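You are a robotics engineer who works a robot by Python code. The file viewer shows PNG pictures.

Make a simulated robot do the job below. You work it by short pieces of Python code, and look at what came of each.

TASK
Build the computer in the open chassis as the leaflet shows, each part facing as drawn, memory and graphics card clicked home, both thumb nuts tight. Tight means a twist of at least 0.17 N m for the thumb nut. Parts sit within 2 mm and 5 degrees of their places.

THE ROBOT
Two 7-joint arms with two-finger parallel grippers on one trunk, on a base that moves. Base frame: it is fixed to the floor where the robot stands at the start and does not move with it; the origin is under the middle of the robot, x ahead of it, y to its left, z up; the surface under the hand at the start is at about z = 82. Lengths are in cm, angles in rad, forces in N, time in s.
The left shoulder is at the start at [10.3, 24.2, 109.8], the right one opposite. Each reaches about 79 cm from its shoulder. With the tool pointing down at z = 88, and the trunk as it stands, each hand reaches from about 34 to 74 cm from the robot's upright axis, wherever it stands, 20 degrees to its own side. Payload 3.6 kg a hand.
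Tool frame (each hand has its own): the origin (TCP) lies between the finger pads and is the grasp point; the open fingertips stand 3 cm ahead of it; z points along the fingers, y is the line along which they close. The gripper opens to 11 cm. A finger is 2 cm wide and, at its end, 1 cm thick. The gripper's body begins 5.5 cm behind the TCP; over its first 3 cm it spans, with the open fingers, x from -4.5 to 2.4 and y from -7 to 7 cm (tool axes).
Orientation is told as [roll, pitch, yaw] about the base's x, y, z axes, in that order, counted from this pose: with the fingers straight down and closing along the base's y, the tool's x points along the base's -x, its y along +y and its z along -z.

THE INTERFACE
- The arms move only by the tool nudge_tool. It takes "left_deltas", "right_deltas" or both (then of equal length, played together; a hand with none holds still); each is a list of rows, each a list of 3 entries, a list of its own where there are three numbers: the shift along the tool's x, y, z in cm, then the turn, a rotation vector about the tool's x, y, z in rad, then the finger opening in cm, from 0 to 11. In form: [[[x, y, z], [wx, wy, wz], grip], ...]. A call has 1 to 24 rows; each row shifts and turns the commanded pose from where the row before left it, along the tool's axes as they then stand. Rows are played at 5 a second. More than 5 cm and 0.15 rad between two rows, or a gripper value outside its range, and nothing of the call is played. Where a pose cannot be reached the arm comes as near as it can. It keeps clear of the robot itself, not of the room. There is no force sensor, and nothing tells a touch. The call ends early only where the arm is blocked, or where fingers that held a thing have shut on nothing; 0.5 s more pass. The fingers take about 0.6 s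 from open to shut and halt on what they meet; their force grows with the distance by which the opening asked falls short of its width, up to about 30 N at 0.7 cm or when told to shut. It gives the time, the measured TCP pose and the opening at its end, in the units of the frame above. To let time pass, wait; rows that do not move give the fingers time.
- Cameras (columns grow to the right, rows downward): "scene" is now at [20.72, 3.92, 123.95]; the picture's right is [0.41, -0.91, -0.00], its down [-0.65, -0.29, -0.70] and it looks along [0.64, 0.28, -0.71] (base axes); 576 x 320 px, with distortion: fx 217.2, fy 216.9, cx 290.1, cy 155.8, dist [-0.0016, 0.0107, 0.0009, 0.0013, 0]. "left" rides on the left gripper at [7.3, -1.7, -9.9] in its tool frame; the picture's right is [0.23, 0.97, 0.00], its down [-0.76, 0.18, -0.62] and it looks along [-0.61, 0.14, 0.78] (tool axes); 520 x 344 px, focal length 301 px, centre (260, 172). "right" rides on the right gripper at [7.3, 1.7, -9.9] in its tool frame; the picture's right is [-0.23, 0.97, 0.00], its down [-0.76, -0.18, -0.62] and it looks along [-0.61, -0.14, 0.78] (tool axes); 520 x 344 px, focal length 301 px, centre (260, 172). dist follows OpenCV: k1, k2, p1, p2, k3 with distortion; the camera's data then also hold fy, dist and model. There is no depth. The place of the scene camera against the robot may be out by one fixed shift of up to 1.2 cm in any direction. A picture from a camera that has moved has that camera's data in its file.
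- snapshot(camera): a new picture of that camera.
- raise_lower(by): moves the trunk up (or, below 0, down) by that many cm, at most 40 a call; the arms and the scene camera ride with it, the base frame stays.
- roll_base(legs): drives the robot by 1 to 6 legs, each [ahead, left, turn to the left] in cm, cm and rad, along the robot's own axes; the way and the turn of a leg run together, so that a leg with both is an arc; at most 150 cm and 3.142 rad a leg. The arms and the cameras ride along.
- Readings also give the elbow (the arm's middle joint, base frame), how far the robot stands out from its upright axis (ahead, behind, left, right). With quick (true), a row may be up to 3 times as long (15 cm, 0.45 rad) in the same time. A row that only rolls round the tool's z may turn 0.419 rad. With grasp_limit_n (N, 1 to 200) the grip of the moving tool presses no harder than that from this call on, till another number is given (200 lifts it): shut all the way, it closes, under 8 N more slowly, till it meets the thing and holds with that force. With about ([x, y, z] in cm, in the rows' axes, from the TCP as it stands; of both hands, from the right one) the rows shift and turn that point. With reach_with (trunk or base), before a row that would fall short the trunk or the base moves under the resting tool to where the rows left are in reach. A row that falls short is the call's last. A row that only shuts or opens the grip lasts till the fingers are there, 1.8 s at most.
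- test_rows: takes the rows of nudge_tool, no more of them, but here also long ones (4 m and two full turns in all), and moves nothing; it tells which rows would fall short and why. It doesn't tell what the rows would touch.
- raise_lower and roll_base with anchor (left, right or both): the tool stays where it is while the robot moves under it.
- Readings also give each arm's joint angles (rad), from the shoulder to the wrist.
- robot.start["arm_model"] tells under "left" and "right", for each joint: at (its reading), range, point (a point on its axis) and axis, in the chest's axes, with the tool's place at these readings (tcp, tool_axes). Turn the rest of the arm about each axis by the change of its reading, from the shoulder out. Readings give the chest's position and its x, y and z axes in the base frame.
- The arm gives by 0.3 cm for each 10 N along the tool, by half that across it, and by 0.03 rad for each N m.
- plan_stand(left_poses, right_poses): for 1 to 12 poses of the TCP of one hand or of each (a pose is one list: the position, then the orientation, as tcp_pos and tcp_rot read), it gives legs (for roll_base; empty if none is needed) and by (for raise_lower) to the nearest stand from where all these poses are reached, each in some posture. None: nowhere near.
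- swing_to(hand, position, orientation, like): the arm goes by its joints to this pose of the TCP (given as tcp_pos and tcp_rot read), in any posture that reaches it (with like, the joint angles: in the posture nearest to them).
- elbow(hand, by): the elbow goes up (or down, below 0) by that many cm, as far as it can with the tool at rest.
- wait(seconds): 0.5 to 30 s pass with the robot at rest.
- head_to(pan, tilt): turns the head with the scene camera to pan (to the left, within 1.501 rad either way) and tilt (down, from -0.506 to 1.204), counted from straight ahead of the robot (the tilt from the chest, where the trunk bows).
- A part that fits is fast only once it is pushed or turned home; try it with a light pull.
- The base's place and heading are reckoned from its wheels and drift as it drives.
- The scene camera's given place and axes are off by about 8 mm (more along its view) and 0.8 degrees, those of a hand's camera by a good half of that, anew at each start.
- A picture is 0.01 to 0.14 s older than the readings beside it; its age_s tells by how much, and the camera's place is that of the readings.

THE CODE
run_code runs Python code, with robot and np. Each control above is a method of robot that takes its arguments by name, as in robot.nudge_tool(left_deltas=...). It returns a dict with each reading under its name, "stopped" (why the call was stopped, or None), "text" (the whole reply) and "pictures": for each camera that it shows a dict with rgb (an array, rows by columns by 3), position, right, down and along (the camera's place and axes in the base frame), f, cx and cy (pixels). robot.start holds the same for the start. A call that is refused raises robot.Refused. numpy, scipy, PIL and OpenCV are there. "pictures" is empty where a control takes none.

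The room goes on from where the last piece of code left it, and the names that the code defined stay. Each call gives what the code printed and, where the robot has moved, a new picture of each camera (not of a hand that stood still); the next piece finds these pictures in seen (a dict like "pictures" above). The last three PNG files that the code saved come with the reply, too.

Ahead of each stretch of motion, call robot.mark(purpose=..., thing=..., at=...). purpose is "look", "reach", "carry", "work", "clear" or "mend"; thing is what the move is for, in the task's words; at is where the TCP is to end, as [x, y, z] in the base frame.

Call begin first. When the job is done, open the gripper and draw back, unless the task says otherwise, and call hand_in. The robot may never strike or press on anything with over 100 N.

Request:
begin()

```text
The code runs in /workdir/runs/start0.
time: 0.0
left_tcp_pos: [36.29, 19.47, 108.16]
left_tcp_rot: [-0.001, -0.001, 0.002]
left_gripper_width: 10.99
left_joint angles: [2.417, 0.904, -1.595, 2.239, 2.859, -2.082, 2.073]
left_elbow: [28.08, 46.96, 122.49]
right_tcp_pos: [46.34, -14.57, 111.69]
right_tcp_rot: [0.001, 0.003, -0.001]
right_gripper_width: 10.97
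right_joint angles: [2.407, 0.609, -1.669, 1.766, -1.772, 2.129, -2.704]
right_elbow: [32.94, -39.39, 125.41]
trunk travel left (down, up): [-21.6, 54.7]
robot x, y, heading: [0.16, 0.01, 0.001]
stands out: [51.8, 27.7, 53.1, 46.1]
chest position: [8.51, -0.02, 110.24]
chest axes: [[0.9723, 0.0, -0.2337], [0.0, 1.0, 0.0], [0.2337, 0.0, 0.9723]]
head pan, tilt: [0.417, 0.794]
at 0 s; pictures: scene, right, left
```

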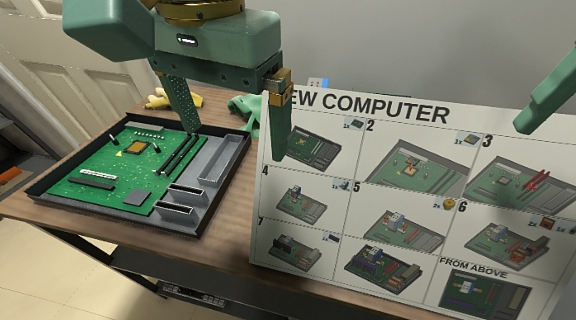

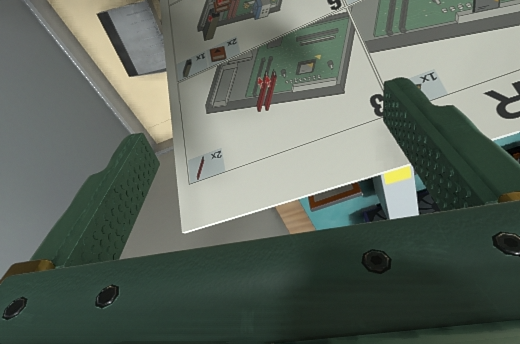

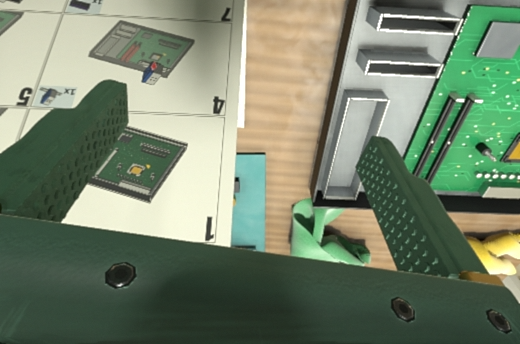

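```python
import numpy as np, cv2, os
from PIL import Image
print(robot.start.keys())
print(robot.start['arm_model'])
for k,p in robot.start['pictures'].items():
    print(k,{a:b for a,b in p.items() if a!='rgb'})
def save(p,name,scale=2,crop=None):
    im=p['rgb'] if isinstance(p,dict) else p
    if crop: im=im[crop[1]:crop[3],crop[0]:crop[2]]
    im=cv2.resize(np.ascontiguousarray(im),None,fx=scale,fy=scale,interpolation=cv2.INTER_CUBIC)
    Image.fromarray(im).save(name)
P0=robot.start['pictures']
save(P0['scene'],'a.png',3)
save(P0['left'],'b.png',3)
save(P0['right'],'c.png',3)
print([m for m in dir(robot) if not m.startswith('_')])
```

```text
dict_keys(['stopped', 'text', 'time', 'left_tcp_pos', 'left_tcp_rot', 'left_gripper_width', 'left_joint angles', 'left_elbow', 'right_tcp_pos', 'right_tcp_rot', 'right_gripper_width', 'right_joint angles', 'right_elbow', 'trunk travel left (down, up)', 'robot x, y, heading', 'stands out', 'chest position', 'chest axes', 'head pan, tilt', 'pictures', 'arm_model'])
{'left': {'at': [2.41728, 0.90356, -1.5961, 2.23996, 2.85798, -2.08148, 2.07415], 'range': [[-1.15192, 2.96706], [-0.40143, 2.56563], [-2.56563, 2.56563], [0.03491, 2.51327], [-2.86234, 2.86234], [-2.86234, 2.86234], [-3.00197, 3.00197]], 'point': [[1.93, 17.36, 0.02], [1.93, 24.17, 0.02], [5.77, 31.52, 4.36], [16.29, 46.87, 16.15], [19.75, 38.58, 19.73], [23.05, 19.54, 22.87], [24.34, 19.54, 17.53]], 'axis': [[0.0, -1.0, 0.0], [-0.7493, 0.0, 0.6622], [-0.4098, -0.7855, -0.4637], [0.7359, 0.0157, -0.6769], [-0.1685, 0.9725, -0.1607], [-0.855, 0.4171, 0.3083], [-0.2342, 0.0004, 0.9722]], 'slides': [False, False, False, False, False, False, False], 'tcp': [27.5, 19.53, 4.4], 'tool_axes': [[-0.9722, -0.0011, -0.2342], [-0.0009, 1.0, -0.0006], [0.2342, -0.0004, -0.9722]]},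 'right': {'at': [2.40751, 0.60929, -1.66836, 1.7668, -1.77203, 2.12913, -2.70264], 'range': [[-1.15192, 2.96706], [-0.40143, 2.56563], [-2.56563, 2.56563], [0.03491, 2.51327], [-2.86234, 2.86234], [-2.86234, 2.86234], [-3.00197, 3.00197]], 'point': [[1.93, -17.37, 0.01], [1.93, -24.18, 0.01], [7.07, -29.53, 5.72], [20.38, -39.65, 20.07], [25.32, -32.42, 24.15], [31.94, -14.56, 28.7], [33.23, -14.56, 23.36]], 'axis': [[0.0, -1.0, 0.0], [0.7429, 0.0, -0.6694], [0.549, -0.5723, 0.6092], [-0.7021, 0.0798, 0.7076], [0.3379, 0.912, 0.2324], [-0.2413, 0.7837, -0.5723], [0.2334, 0.0, -0.9724]], 'slides': [False, False, False, False, False, False, False], 'tcp': [36.38, -14.56, 10.23], 'tool_axes': [[-0.9724, -0.0004, -0.2334], [-0.0004, 1.0, -0.0001], [0.2334, 0.0, -0.9724]]}}
scene {'position': array([ 20.72,   3.92, 123.95]), 'right': array([ 4.050e-01, -9.143e-01, -2.000e-04]), 'down': array([-0.6527, -0.2889, -0.7004]), 'along': array([ 0.6403,  0.2838, -0.7138]), 'f': 217.2, 'cx': 290.1, 'cy': 155.8, 'fy': 216.9, 'dist': array([-0.0016,  0.0107,  0.0009,  0.0013,  0.    ]), 'model': 'radial', 'age_s': 0.047}
right {'position': array([ 39.  , -12.95, 121.54]), 'right': array([ 2.261e-01,  9.741e-01, -2.000e-04]), 'down': array([ 0.7623, -0.1769,  0.6226]), 'along': array([ 0.6065, -0.1409, -0.7826]), 'f': 301.4, 'cx': 260.0, 'cy': 172.0, 'age_s': 0.044}
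left {'position': array([ 28.97,  17.74, 118.1 ]), 'right': array([-2.285e-01,  9.735e-01,  3.000e-04]), 'down': array([0.7618, 0.1787, 0.6226]), 'along': array([ 0.6062,  0.1425, -0.7825]), 'f': 301.4, 'cx': 260.0, 'cy': 172.0, 'age_s': 0.046}
['Refused', 'start']
at 0 s; pictures: a.png, b.png, c.png
```

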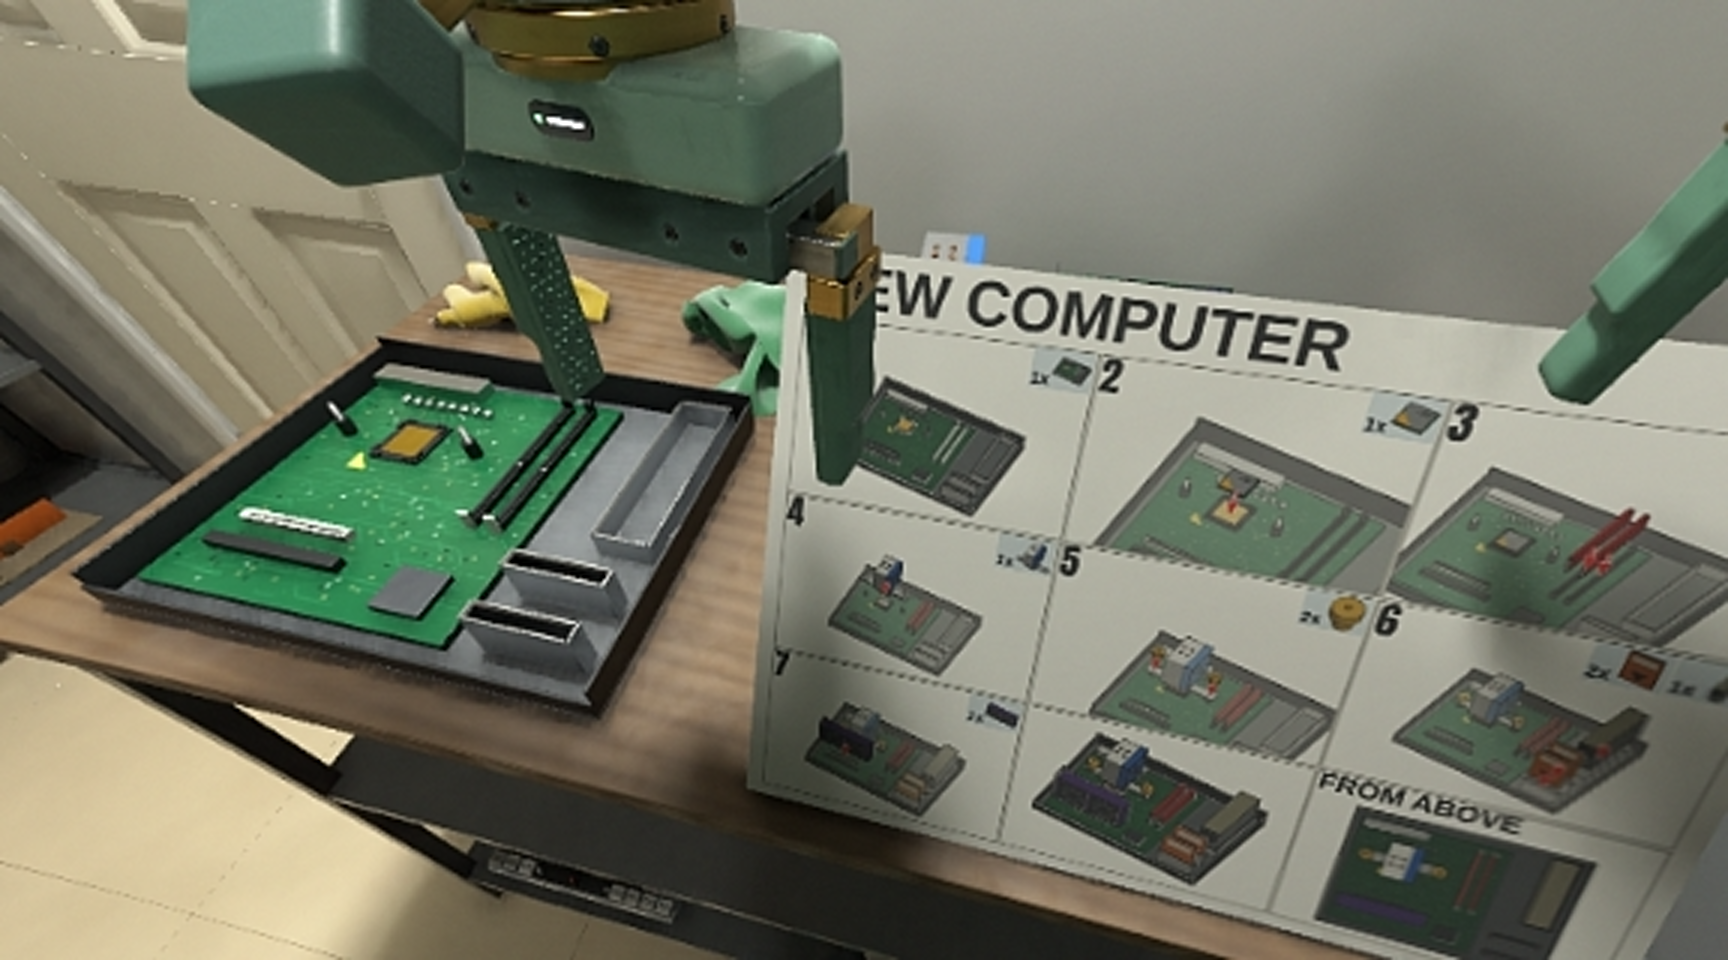

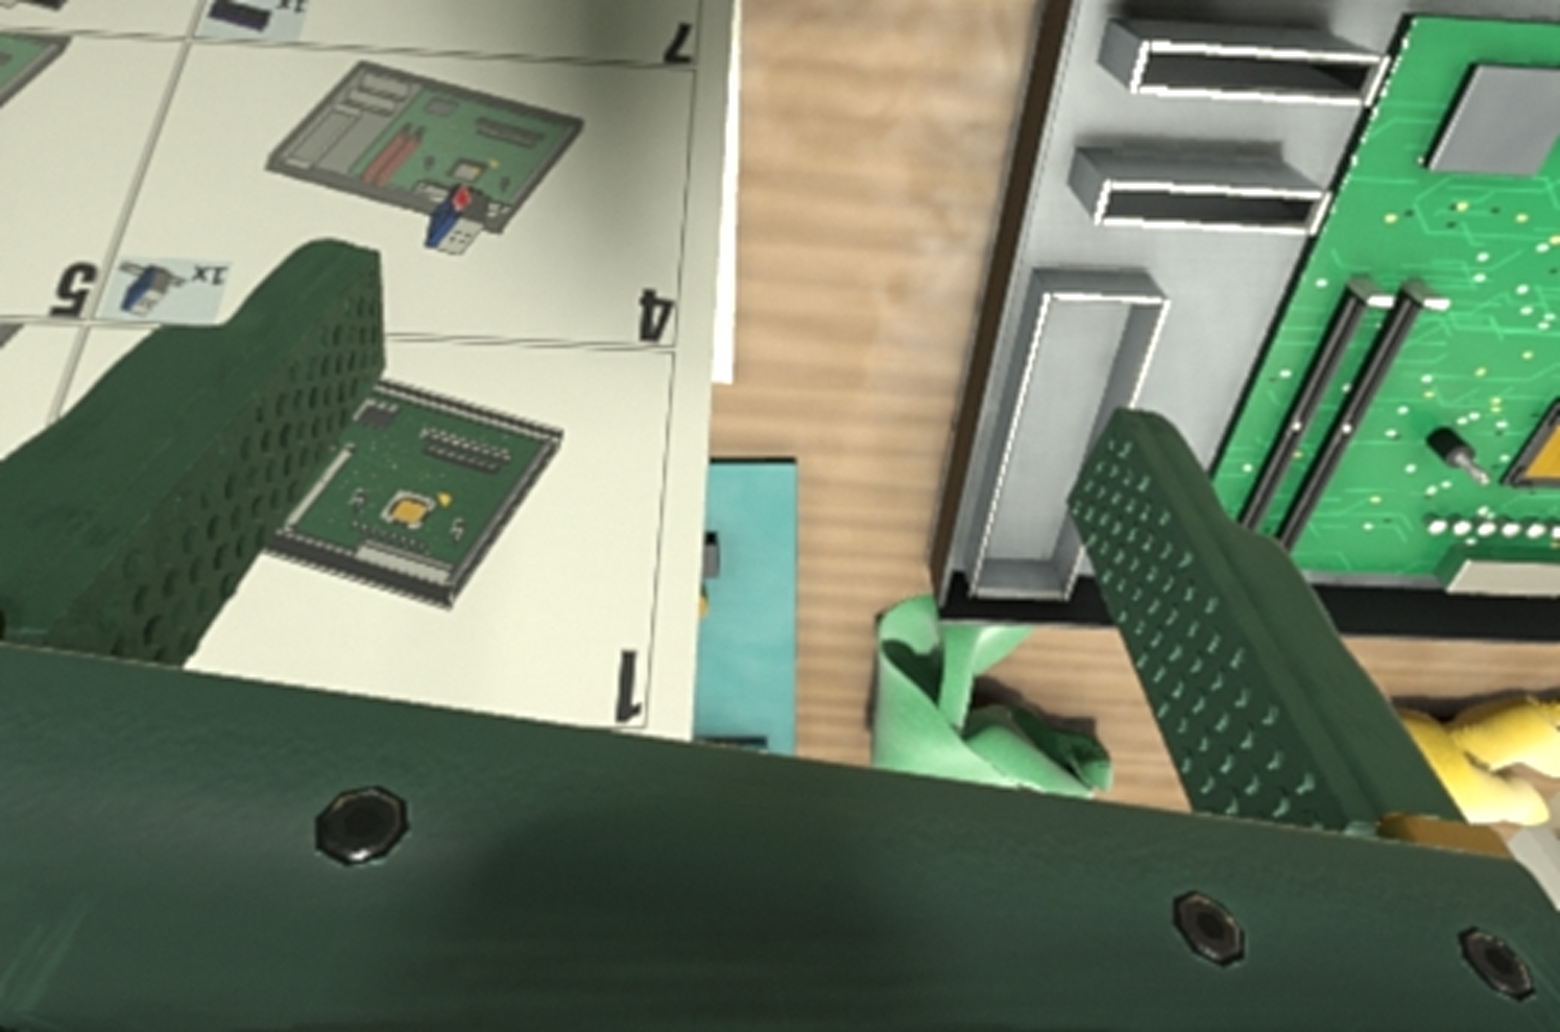

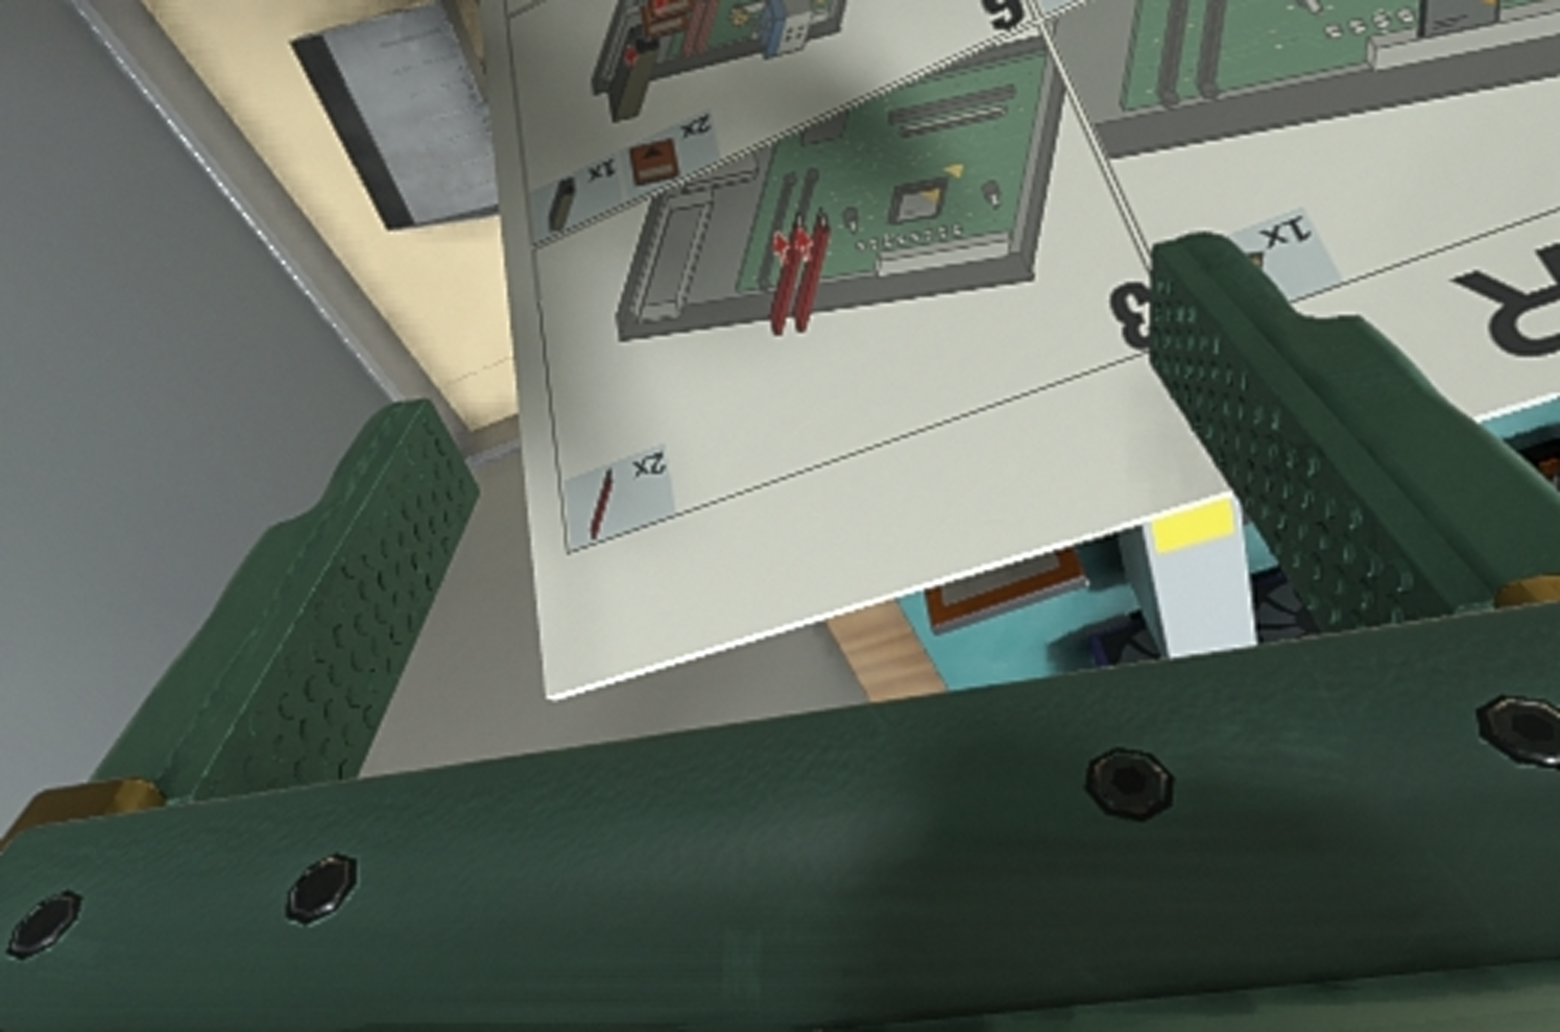

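```python
import time
from scipy.spatial.transform import Rotation as Rot
def ray(p,u,v):
    fy=p.get('fy',p['f'])
    if 'dist' in p:
        K=np.array([[p['f'],0,p['cx']],[0,fy,p['cy']],[0,0,1.]])
        x,y=cv2.undistortPoints(np.array([[[u,v]]],float),K,np.array(p['dist'],float))[0,0]
    else:
        x=(u-p['cx'])/p['f']; y=(v-p['cy'])/fy
    d=np.array(p['right'])*x+np.array(p['down'])*y+np.array(p['along'])
    return np.array(p['position'],float),d/np.linalg.norm(d)
def onz(p,u,v,z):
    o,d=ray(p,u,v); return o+d*(z-o[2])/d[2]
def proj(p,X):
    X=np.atleast_2d(np.array(X,float))-np.array(p['position'])
    c=np.stack([X@np.array(p['right']),X@np.array(p['down']),X@np.array(p['along'])],1)
    x=c[:,0]/c[:,2]; y=c[:,1]/c[:,2]
    if 'dist' in p:
        k1,k2,p1,p2,k3=p['dist']; r2=x*x+y*y; f=1+k1*r2+k2*r2*r2+k3*r2**3
        x,y=x*f+2*p1*x*y+p2*(r2+2*x*x), y*f+p1*(r2+2*y*y)+2*p2*x*y
    return np.stack([p['cx']+p['f']*x,p['cy']+p.get('fy',p['f'])*y],1)
def tri(obs):
    A=np.zeros((3,3));b=np.zeros(3)
    for p,u,v in obs:
        o,d=ray(p,u,v);M=np.eye(3)-np.outer(d,d);A+=M;b+=M@o
    X=np.linalg.solve(A,b)
    return X,[np.round(proj(p,X)[0]-[u,v],1) for p,u,v in obs]
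np.set_printoptions(precision=3,suppress=True)
s=P0['scene']
for n,(u,v) in dict(ch_fl=(80,590),ch_fr=(597,715),leaf_bl=(750,790),table=(0,640),tb2=(1430,960),tfar=(560,258)).items():
    print(n,onz(s,u/3,v/3,82))
robot.mark(purpose="look",thing="leaflet",at=[36.3,19.5,108.2])
r=robot.head_to(pan=-0.15,tilt=0.85)
print(r['text'])
S1=robot.snapshot(camera='scene')['pictures']['scene']
save(S1,'a.png',3)
```

```text
ch_fl [22.556 69.762 82.   ]
ch_fr [30.23  27.796 82.   ]
leaf_bl [30.303 16.172 82.   ]
table [18.157 69.678 82.   ]
tb2 [ 37.611 -19.889  82.   ]
tfar [77.261 73.855 82.   ]
time: 1.4
left_tcp_pos: [36.3, 19.44, 108.18]
left_tcp_rot: [-0.001, -0.001, 0.002]
left_gripper_width: 10.99
left_joint angles: [2.417, 0.902, -1.597, 2.239, 2.859, -2.082, 2.073]
left_elbow: [28.15, 47.04, 122.14]
right_tcp_pos: [46.39, -14.57, 111.69]
right_tcp_rot: [0.001, 0.003, -0.001]
right_gripper_width: 10.97
right_joint angles: [2.407, 0.609, -1.669, 1.765, -1.772, 2.129, -2.704]
right_elbow: [32.94, -39.39, 125.41]
trunk travel left (down, up): [-21.6, 54.7]
robot x, y, heading: [0.16, 0.01, 0.001]
stands out: [51.9, 27.7, 53.1, 46.1]
chest position: [8.51, -0.02, 110.24]
chest axes: [[0.9723, 0.0, -0.2338], [0.0, 1.0, 0.0], [0.2338, 0.0, 0.9723]]
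head pan, tilt: [-0.15, 0.848]
at 1 s; pictures: scene, a.png
```

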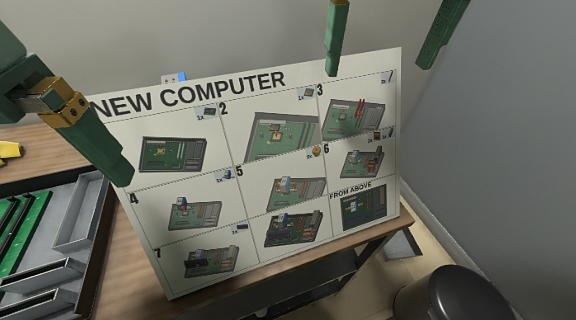

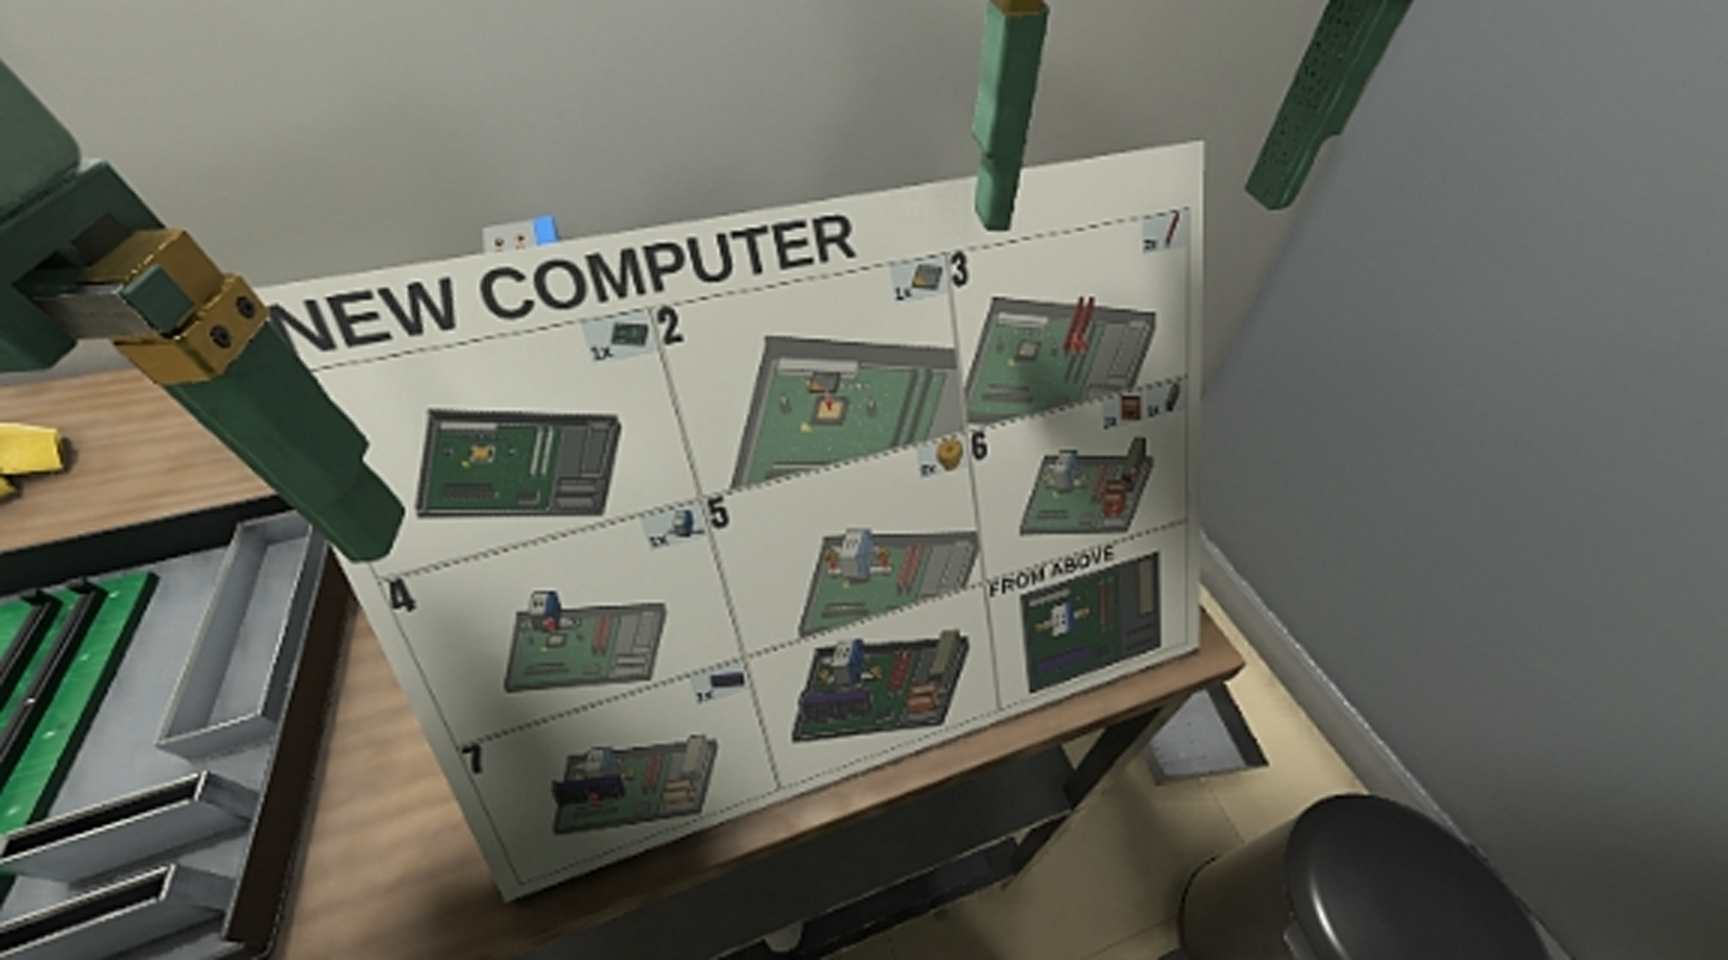

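```python
print(tri([(P0['right'],551/3,698/3),(S1,1204/3,142/3)]))
print(tri([(P0['scene'],750/3,790/3),(S1,505/3,902/3)]))
print('3 label',tri([(P0['right'],1130/3,315/3),(S1,960/3,270/3),(P0['scene'],1462/3,425/3)]))
print('4 label',tri([(P0['left'],655/3,315/3),(S1,402/3,598/3),(P0['scene'],795/3,513/3)]))
print('7 label',tri([(P0['left'],679/3,45/3),(S1,475/3,760/3),(P0['scene'],781/3,666/3)]))
print('5 label',tri([(P0['left'],75/3,290/3),(S1,719/3,513/3),(P0['scene'],1070/3,562/3)]))
print('6 label',tri([(P0['right'],1003/3,8/3),(S1,978/3,446/3),(P0['scene'],1387/3,620/3)]))
for z in (81,82,83):
    print(z,onz(S1,505/3,902/3,z),onz(S1,1198/3,651/3,z),onz(S1,1245/3,665/3,z))
def avg(cam,n=8):
    ps=[robot.snapshot(camera=cam)['pictures'][cam] for i in range(n)]
    p=dict(ps[-1]); p['rgbf']=np.mean([q['rgb'].astype(float) for q in ps],0); p['rgb']=np.clip(p['rgbf']+.5,0,255).astype(np.uint8)
    return p
t=time.time()
S1=avg('scene',8); print(time.time()-t)
save(S1,'a.png',5,(120,60,410,300))
print(robot.snapshot(camera='scene')['text'])
```

```text
(array([ 49.508, -20.175, 111.153]), [array([-14.2,  -5.9]), array([-5.6, -2. ])])
(array([28.529, 14.204, 88.524]), [array([-0.6,  2. ]), array([-0.1, -2.4])])
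3 label (array([ 46.764,  -9.036, 107.329]), [array([-6.8, -4.4]), array([-2.4, -2. ]), array([0.2, 0.1])])
4 label (array([39.29 , 16.939, 97.69 ]), [array([-1.2, -1. ]), array([ 2.3, -2.5]), array([-2.6,  0.7])])
7 label (array([34.808, 16.164, 89.579]), [array([-0.2, -2.8]), array([ 2.7, -3.3]), array([-2.4,  0.3])])
5 label (array([42.177,  2.986, 97.361]), [array([-1.8,  0.6]), array([ 1.3, -1.6]), array([-2.6,  1.2])])
6 label (array([42.965, -9.721, 99.785]), [array([-10.1,  -6.9]), array([-2.9, -3. ]), array([-2.1, -0.6])])
81 [29.789 17.474 81.   ] [ 37.871 -26.88   81.   ] [ 36.45  -29.552  81.   ]
82 [29.584 17.029 82.   ] [ 37.476 -26.279  82.   ] [ 36.088 -28.888  82.   ]
83 [29.379 16.585 83.   ] [ 37.081 -25.678  83.   ] [ 35.726 -28.224  83.   ]
1.465372085571289
taken
at 1 s; pictures: a.png
```

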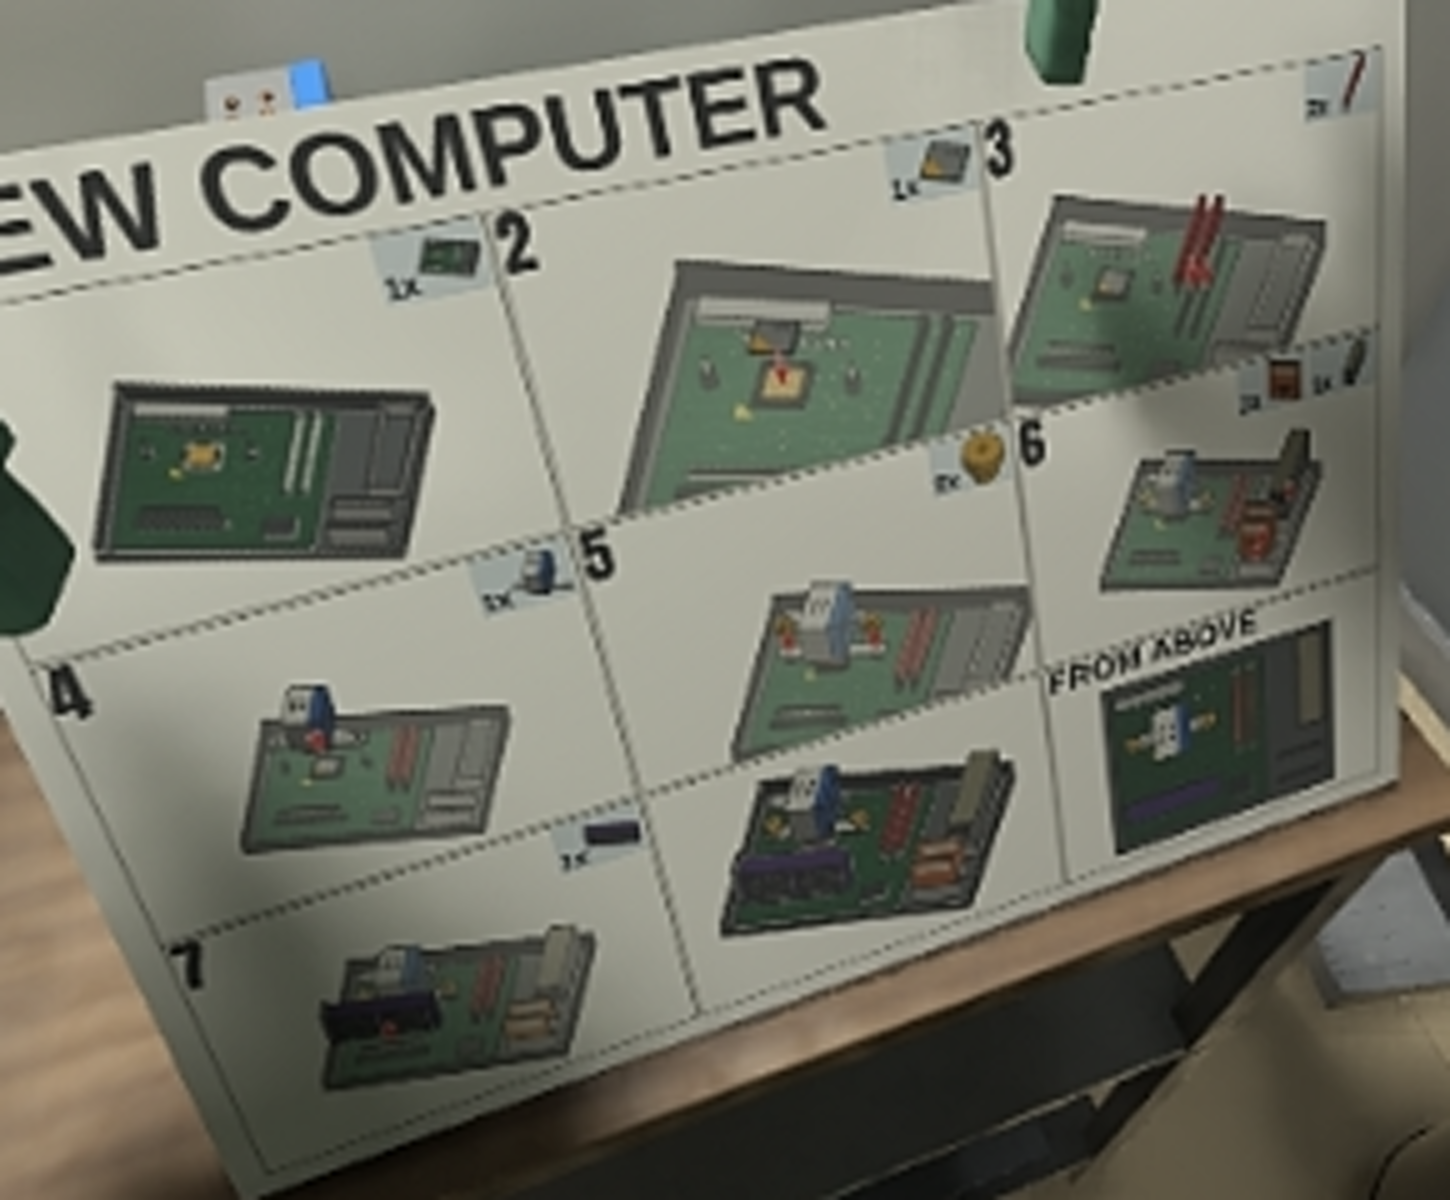

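```python
L0=P0['left'];R0=P0['right']
for n,(u,v) in dict(matc=(795,460),matl=(795,750),gray=(712,555),gold=(703,603),foot=(732,383),foot0=(740,0),ch_br=(935,590),chr=(1045,0)).items(): print(n,onz(L0,u/3,v/3,82))
for n,(u,v) in dict(tabedge=(828,622),tabedge2=(868,700),mat=(900,602),mat2=(948,688),drive=(932,630),drive2=(1086,583),gpu=(1095,640)).items(): print(n,onz(R0,u/3,v/3,82))
print('psu',onz(R0,1195/3,520/3,90))
print('cooler top',tri([(P0['scene'],985/3,236/3),(S1,553/3,217/3)]), onz(S1,520/3,235/3,92))
print(robot.plan_stand(right_poses=[[70,-15,86,0,0,0]]))
print(robot.plan_stand(right_poses=[[80,5,90,0,0,0]]))
print(robot.plan_stand(left_poses=[[80,5,90,0,0,0],[50,50,86,0,0,0]]))
print(robot.test_rows(right_deltas=[[[-20,0,-5],[0,0,0],11],[[-5,0,30],[0,0,0],11]]))
```

```text
matc [53.382 24.229 82.   ]
matl [75.422 29.644 82.   ]
gray [60.32  21.418 82.   ]
gold [63.888 21.576 82.   ]
foot [49.879 20.405 82.   ]
foot0 [34.731 17.659 82.   ]
ch_br [60.03 33.73 82.  ]
chr [32.286 28.079 82.   ]
tabedge [ 78.442 -19.075  82.   ]
tabedge2 [ 86.238 -17.899  82.   ]
mat [ 77.753 -14.505  82.   ]
mat2 [ 86.238 -12.567  82.   ]
drive [ 80.589 -12.919  82.   ]
drive2 [78.699 -3.521 82.   ]
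gpu [83.786 -3.072 82.   ]
psu [67.859 -0.6   90.   ]
cooler top (array([76.548, 17.29 , 96.364]), [array([-0.1,  0.3]), array([-0.1, -0.4])]) [82.169 22.719 92.   ]
{'stopped': None, 'text': 'legs: [[0.0, 0.0, 0.262]]\nby: -20.0', 'legs': [[0.0, 0.0, 0.262]], 'by': -20.0, 'pictures': {}}
{'stopped': None, 'text': 'legs: [[7.5, -15.0, 0.0], [0.0, 0.0, 1.047]]\nby: -10.0', 'legs': [[7.5, -15.0, 0.0], [0.0, 0.0, 1.047]], 'by': -10.0, 'pictures': {}}
{'stopped': None, 'text': 'legs: [[0.0, 0.0, -0.524]]\nby: -20.0', 'legs': [[0.0, 0.0, -0.524]], 'by': -20.0, 'pictures': {}}
{'stopped': None, 'text': 'right hand would fall short: row 1, 2 (row 1: joint 7 at its end (1 is at the shoulder); short by 11.6 cm and 0.0 rad; the last pose is in reach with the trunk moved by -5.0 cm; with reach_with the robot looks for a place from which the rows are in reach)', 'right hand would fall short': 'row 1, 2 (row 1: joint 7 at its end (1 is at the shoulder); short by 11.6 cm and 0.0 rad; the last pose is in reach with the trunk moved by -5.0 cm; with reach_with the robot looks for a place from which the rows are in reach)', 'pictures': {}}
at 1 s; pictures: scene
```

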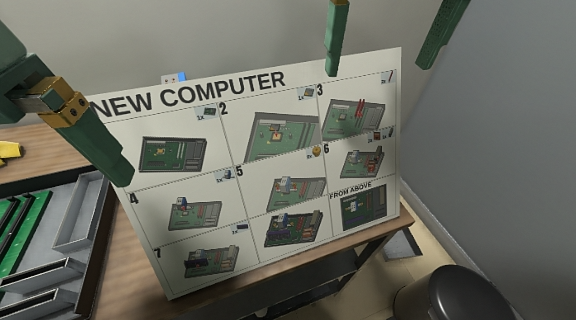

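```python
RB=np.diag([-1.,1,-1])
def RR(rpy): return Rot.from_euler('xyz',rpy).as_matrix()@RB
def rpy(R): return Rot.from_matrix(R@RB).as_euler('xyz')
ST=dict(r)
def upd(r):
    for k,v in r.items():
        if k not in('pictures',): ST[k]=v
    return r
def pose(h): return np.array(ST[h+'_tcp_pos'],float),RR(ST[h+'_tcp_rot'])
GR={'left':11.,'right':11.}
def to_rows(p,R,seq):
    rows=[]
    for q,Q,g in seq:
        d=R.T@(np.array(q)-p); w=Rot.from_matrix(R.T@Q).as_rotvec()
        rows.append([[float(x) for x in d],[float(x) for x in w],float(np.clip(g,0,11))]); p,R=np.array(q,float),Q
    return rows
def mkpath(p,R,g,wps,step=4.0,astep=0.14,blend=4.0):
    """wps: list of (pos,R or None,grip or None[,step]); corners rounded; returns sampled poses"""
    Ps=[np.array(p,float)];Rs=[R];Gs=[g];Ss=[]
    for w in wps:
        Ps.append(np.array(w[0],float));Rs.append(Rs[-1] if w[1] is None else w[1]);Gs.append(Gs[-1] if w[2] is None else w[2]);Ss.append(w[3] if len(w)>3 else step)
    n=len(wps)
    def lin(i,t):
        rv=Rot.from_matrix(Rs[i].T@Rs[i+1]).as_rotvec()
        return Ps[i]+(Ps[i+1]-Ps[i])*t,Rs[i]@Rot.from_rotvec(rv*t).as_matrix(),Gs[i]+(Gs[i+1]-Gs[i])*t
    Ln=[np.linalg.norm(Ps[i+1]-Ps[i]) for i in range(n)]
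    bl=[0]+[min(blend,0.45*Ln[i-1],0.45*Ln[i]) for i in range(1,n)]+[0]
    D=[];N=60
    for i in range(n):
        for t in np.arange(1 if i else 0,N+1)/N:
            q,Q,gg=lin(i,t); s=t*Ln[i]
            for j,x in ((i,s),(i+1,s-Ln[i])):
                b=bl[j]
                if b>1e-3 and abs(x)<b:
                    u=(x+b)/(2*b);A=Ps[j]-(Ps[j]-Ps[j-1])/Ln[j-1]*b;B=Ps[j]+(Ps[j+1]-Ps[j])/Ln[j]*b
                    q=(1-u)**2*A+2*u*(1-u)*Ps[j]+u*u*B
            D.append((q,Q,gg,Ss[i]))
    c=[0]
    for a,b in zip(D[:-1],D[1:]):
        c.append(c[-1]+max(np.linalg.norm(b[0]-a[0])/b[3],Rot.from_matrix(a[1].T@b[1]).magnitude()/astep,1e-9))
    c=np.array(c);m=max(1,int(np.ceil(c[-1]-1e-6)));out=[]
    for s in np.arange(1,m+1)/m*c[-1]:
        k=min(max(np.searchsorted(c,s),1),len(c)-1);t=(s-c[k-1])/(c[k]-c[k-1]);a,b=D[k-1],D[k]
        out.append((a[0]+(b[0]-a[0])*t,a[1]@Rot.from_rotvec(Rot.from_matrix(a[1].T@b[1]).as_rotvec()*t).as_matrix(),a[2]+(b[2]-a[2])*t))
    return out
def brief(h):
    print(h,'pos',ST[h+'_tcp_pos'],'rot',ST[h+'_tcp_rot'],'w',ST[h+'_gripper_width'],'q',ST[h+'_joint angles'],'elb',ST[h+'_elbow'],'| chest',ST['chest position'],'base',ST['robot x, y, heading'],'t',ST['time'],'stopped',ST['stopped'])
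def test(h,wps,**kw):
    p,R=pose(h);rows=to_rows(p,R,mkpath(p,R,GR[h],wps,**kw))
    print(len(rows),robot.test_rows(**{h+'_deltas':rows[:24]})['text'])
BL=np.array([29.9,16.6,82]);LN=np.array([-0.853,-0.151,0.5])
Rl=RR([0,-0.35,0.2]);pl=np.array([34.5,-15,97.5])
for s in(-6.5,6.5): print(LN@(pl+Rl@[-1,s,3]-BL))
test('right',[([40,-15,108],RR([0,-0.1,0.1]),None),(pl,Rl,None)])
def hcam(h,p,R):
    s=1 if h=='right' else -1
    return dict(position=p+R@[7.3,1.7*s,-9.9],right=R@[-0.227*s,0.974,0],down=R@[-0.762,-0.178*s,-0.6226],along=R@[-0.6063,-0.1415*s,0.7825],f=301.4,cx=260,cy=172)
print(proj(hcam('right',pl,Rl),[[43.1,-17.6,94.1],[38.7,-18.4,86.3],[36.2,-4.6,86.3]]))
```

```text
5.516265951011221
5.795439467895299
5 right hand would fall short: row 5 (row 5: joint 4 at its end (1 is at the shoulder); short by 3.9 cm and 0.087 rad; the last pose is in reach with the trunk moved by -15.0 cm; with reach_with the robot looks for a place from which the rows are in reach)
[[221.726 193.885]
 [201.973  70.953]
 [403.169  26.867]]
at 1 s; pictures: scene
```

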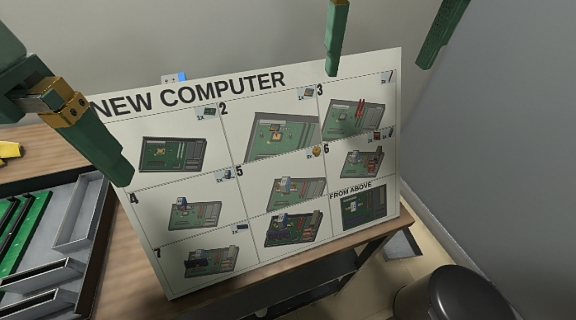

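```python
AM=robot.start['arm_model']
for h in AM:
    AM[h]={k:np.array(v,float) for k,v in AM[h].items()}
    AM[h]['axis']/=np.linalg.norm(AM[h]['axis'],axis=1)[:,None]
def rod(a,t):
    K=np.array([[0,-a[2],a[1]],[a[2],0,-a[0]],[-a[1],a[0],0]]);return np.eye(3)+np.sin(t)*K+(1-np.cos(t))*K@K
def chest(): return np.array(ST['chest position'],float),np.array(ST['chest axes'],float).T
def fk(h,q,ch=None):
    m=AM[h];t,R=ch if ch is not None else chest();pts=[];ax=[]
    for i in range(7):
        pts.append(R@m['point'][i]+t);ax.append(R@m['axis'][i])
        Q=rod(m['axis'][i],q[i]-m['at'][i]);t=t+R@(m['point'][i]-Q@m['point'][i]);R=R@Q
    return R@m['tcp']+t,R@m['tool_axes'].T,np.array(pts),np.array(ax)
for h in('left','right'):
    p,R,pts,ax=fk(h,ST[h+'_joint angles']);print(p,rpy(R),ST[h+'_tcp_pos']);print(pts);print(np.linalg.norm(np.diff(pts,axis=0),axis=1))
for pl,e in [([36,-17,100],[0,-0.2,0.2]),([35.5,-15,99],[0,-0.15,0.2]),([35,-12,99],[0,-0.2,0.1]),([35,-9,99],[0,-0.25,-0.1]),([36,-13,100],[0,-0.25,0.15])]:
    pl=np.array(pl);Rl=RR(e)
    print([round(LN@(pl+Rl@[-1,s,3]-BL),1) for s in(-6.5,6.5)])
    test('right',[([41,-15,108],RR([0,-0.1,0.1]),None),(pl,Rl,None)])
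    print(proj(hcam('right',pl,Rl),[[43.1,-17.6,94.1],[38.7,-18.4,86.3],[36.2,-4.6,86.3]]).tolist())
```

```text
[ 36.278  19.49  108.072] [ 0.001  0.001 -0.001] [36.3, 19.44, 108.18]
[[ 10.391  17.34  109.808]
 [ 10.391  24.15  109.808]
 [ 15.15   31.491 113.135]
 [ 28.159  46.816 122.147]
 [ 32.361  38.523 124.808]
 [ 36.303  19.481 127.07 ]
 [ 36.299  19.487 121.577]]
[ 6.81   9.36  22.03   9.67  19.577  5.494]
[ 46.318 -14.588 111.669] [0.    0.001 0.   ] [46.39, -14.57, 111.69]
[[ 10.389 -17.39  109.798]
 [ 10.389 -24.2   109.798]
 [ 16.725 -29.548 114.146]
 [ 33.03  -39.662 124.979]
 [ 38.801 -32.442 127.789]
 [ 46.332 -14.595 130.665]
 [ 46.334 -14.593 125.172]]
[ 6.81   9.362 22.034  9.66  19.583  5.494]
[np.float64(6.0), np.float64(6.3)]
5 every row is in reach
[[250.39080966657954, 169.57060948729756], [234.8099314529673, 56.7291131379756], [424.66665773299235, 14.917143585452038]]
[np.float64(5.7), np.float64(6.0)]
5 every row is in reach
[[223.7546732647213, 192.1947402921504], [211.82888040616484, 78.90737582758956], [399.0200384261683, 39.18581505285661]]
[np.float64(6.2), np.float64(5.3)]
5 every row is in reach
[[195.023684279176, 196.25723748878596], [178.42916109262535, 85.14063831277255], [359.0019454208437, 28.003482390632996]]
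[np.float64(6.8), np.float64(3.7)]
5 every row is in reach
[[184.7072332075722, 202.98996271359235], [158.2441098982785, 99.04287529911086], [317.5331786437963, 11.270190018393379]]
[np.float64(5.6), np.float64(5.3)]
5 every row is in reach
[[198.9936265392713, 168.23829873924453], [182.04684290679242, 53.66547488700239], [370.78633628953924, 0.7017859466430707]]
at 1 s; pictures: scene
```

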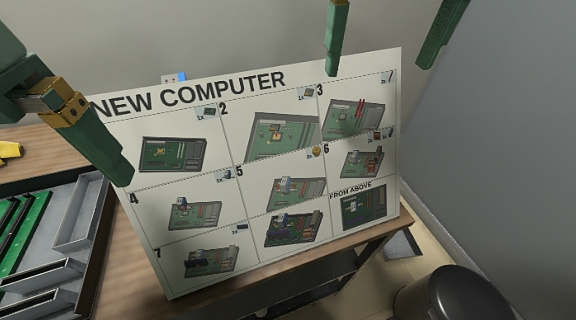

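```python
import pickle
LOG=[]
def play(h,rows,**kw):
    for i in range(0,len(rows),24):
        r=upd(robot.nudge_tool(**{h+'_deltas':rows[i:i+24]},**kw))
        GR[h]=rows[i:i+24][-1][2]
        if r['stopped']: print('STOPPED',r['text']);break
    brief(h); return r
def go(h,wps,kw={},**k):
    p,R=pose(h);rows=to_rows(p,R,mkpath(p,R,GR[h],wps,**k))
    return play(h,rows,**kw)
PIC={}
def shot(cam,name,n=6):
    p=avg(cam,n)
    if cam!='scene': p['tcp'],p['R']=pose(cam);p['w']=ST[cam+'_gripper_width']
    p['cam']=cam;p['base']=list(ST['robot x, y, heading']);p['name']=name
    PIC[name]=p;pickle.dump(p,open(f'pic_{name}.pkl','wb'));return p
robot.mark(purpose="look",thing="leaflet",at=[35.5,-15,99.3])
r=go('right',[([41,-15,108],RR([0,-0.07,0.1]),None),([35.5,-15,99.3],RR([0,-0.15,0.2]),None)])
A=shot('right','leaf1')
save(A['rgb'][::-1,::-1],'a.png',3)
save(A['rgb'][::-1,::-1],'b.png',7,(200,90,400,220))
save(A['rgb'][::-1,::-1],'c.png',5,(20,200,400,344))
```

```text
right pos [35.5, -15.06, 99.35] rot [0.001, -0.151, 0.197] w 10.97 q [2.189, 0.798, -1.597, 2.468, -1.93, 1.817, -2.244] elb [32.52, -44.41, 118.67] | chest [8.5, 0.0, 110.24] base [0.16, 0.01, 0.001] t 2.8 stopped None
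at 3 s; pictures: scene, right, a.png, b.png, c.png
```

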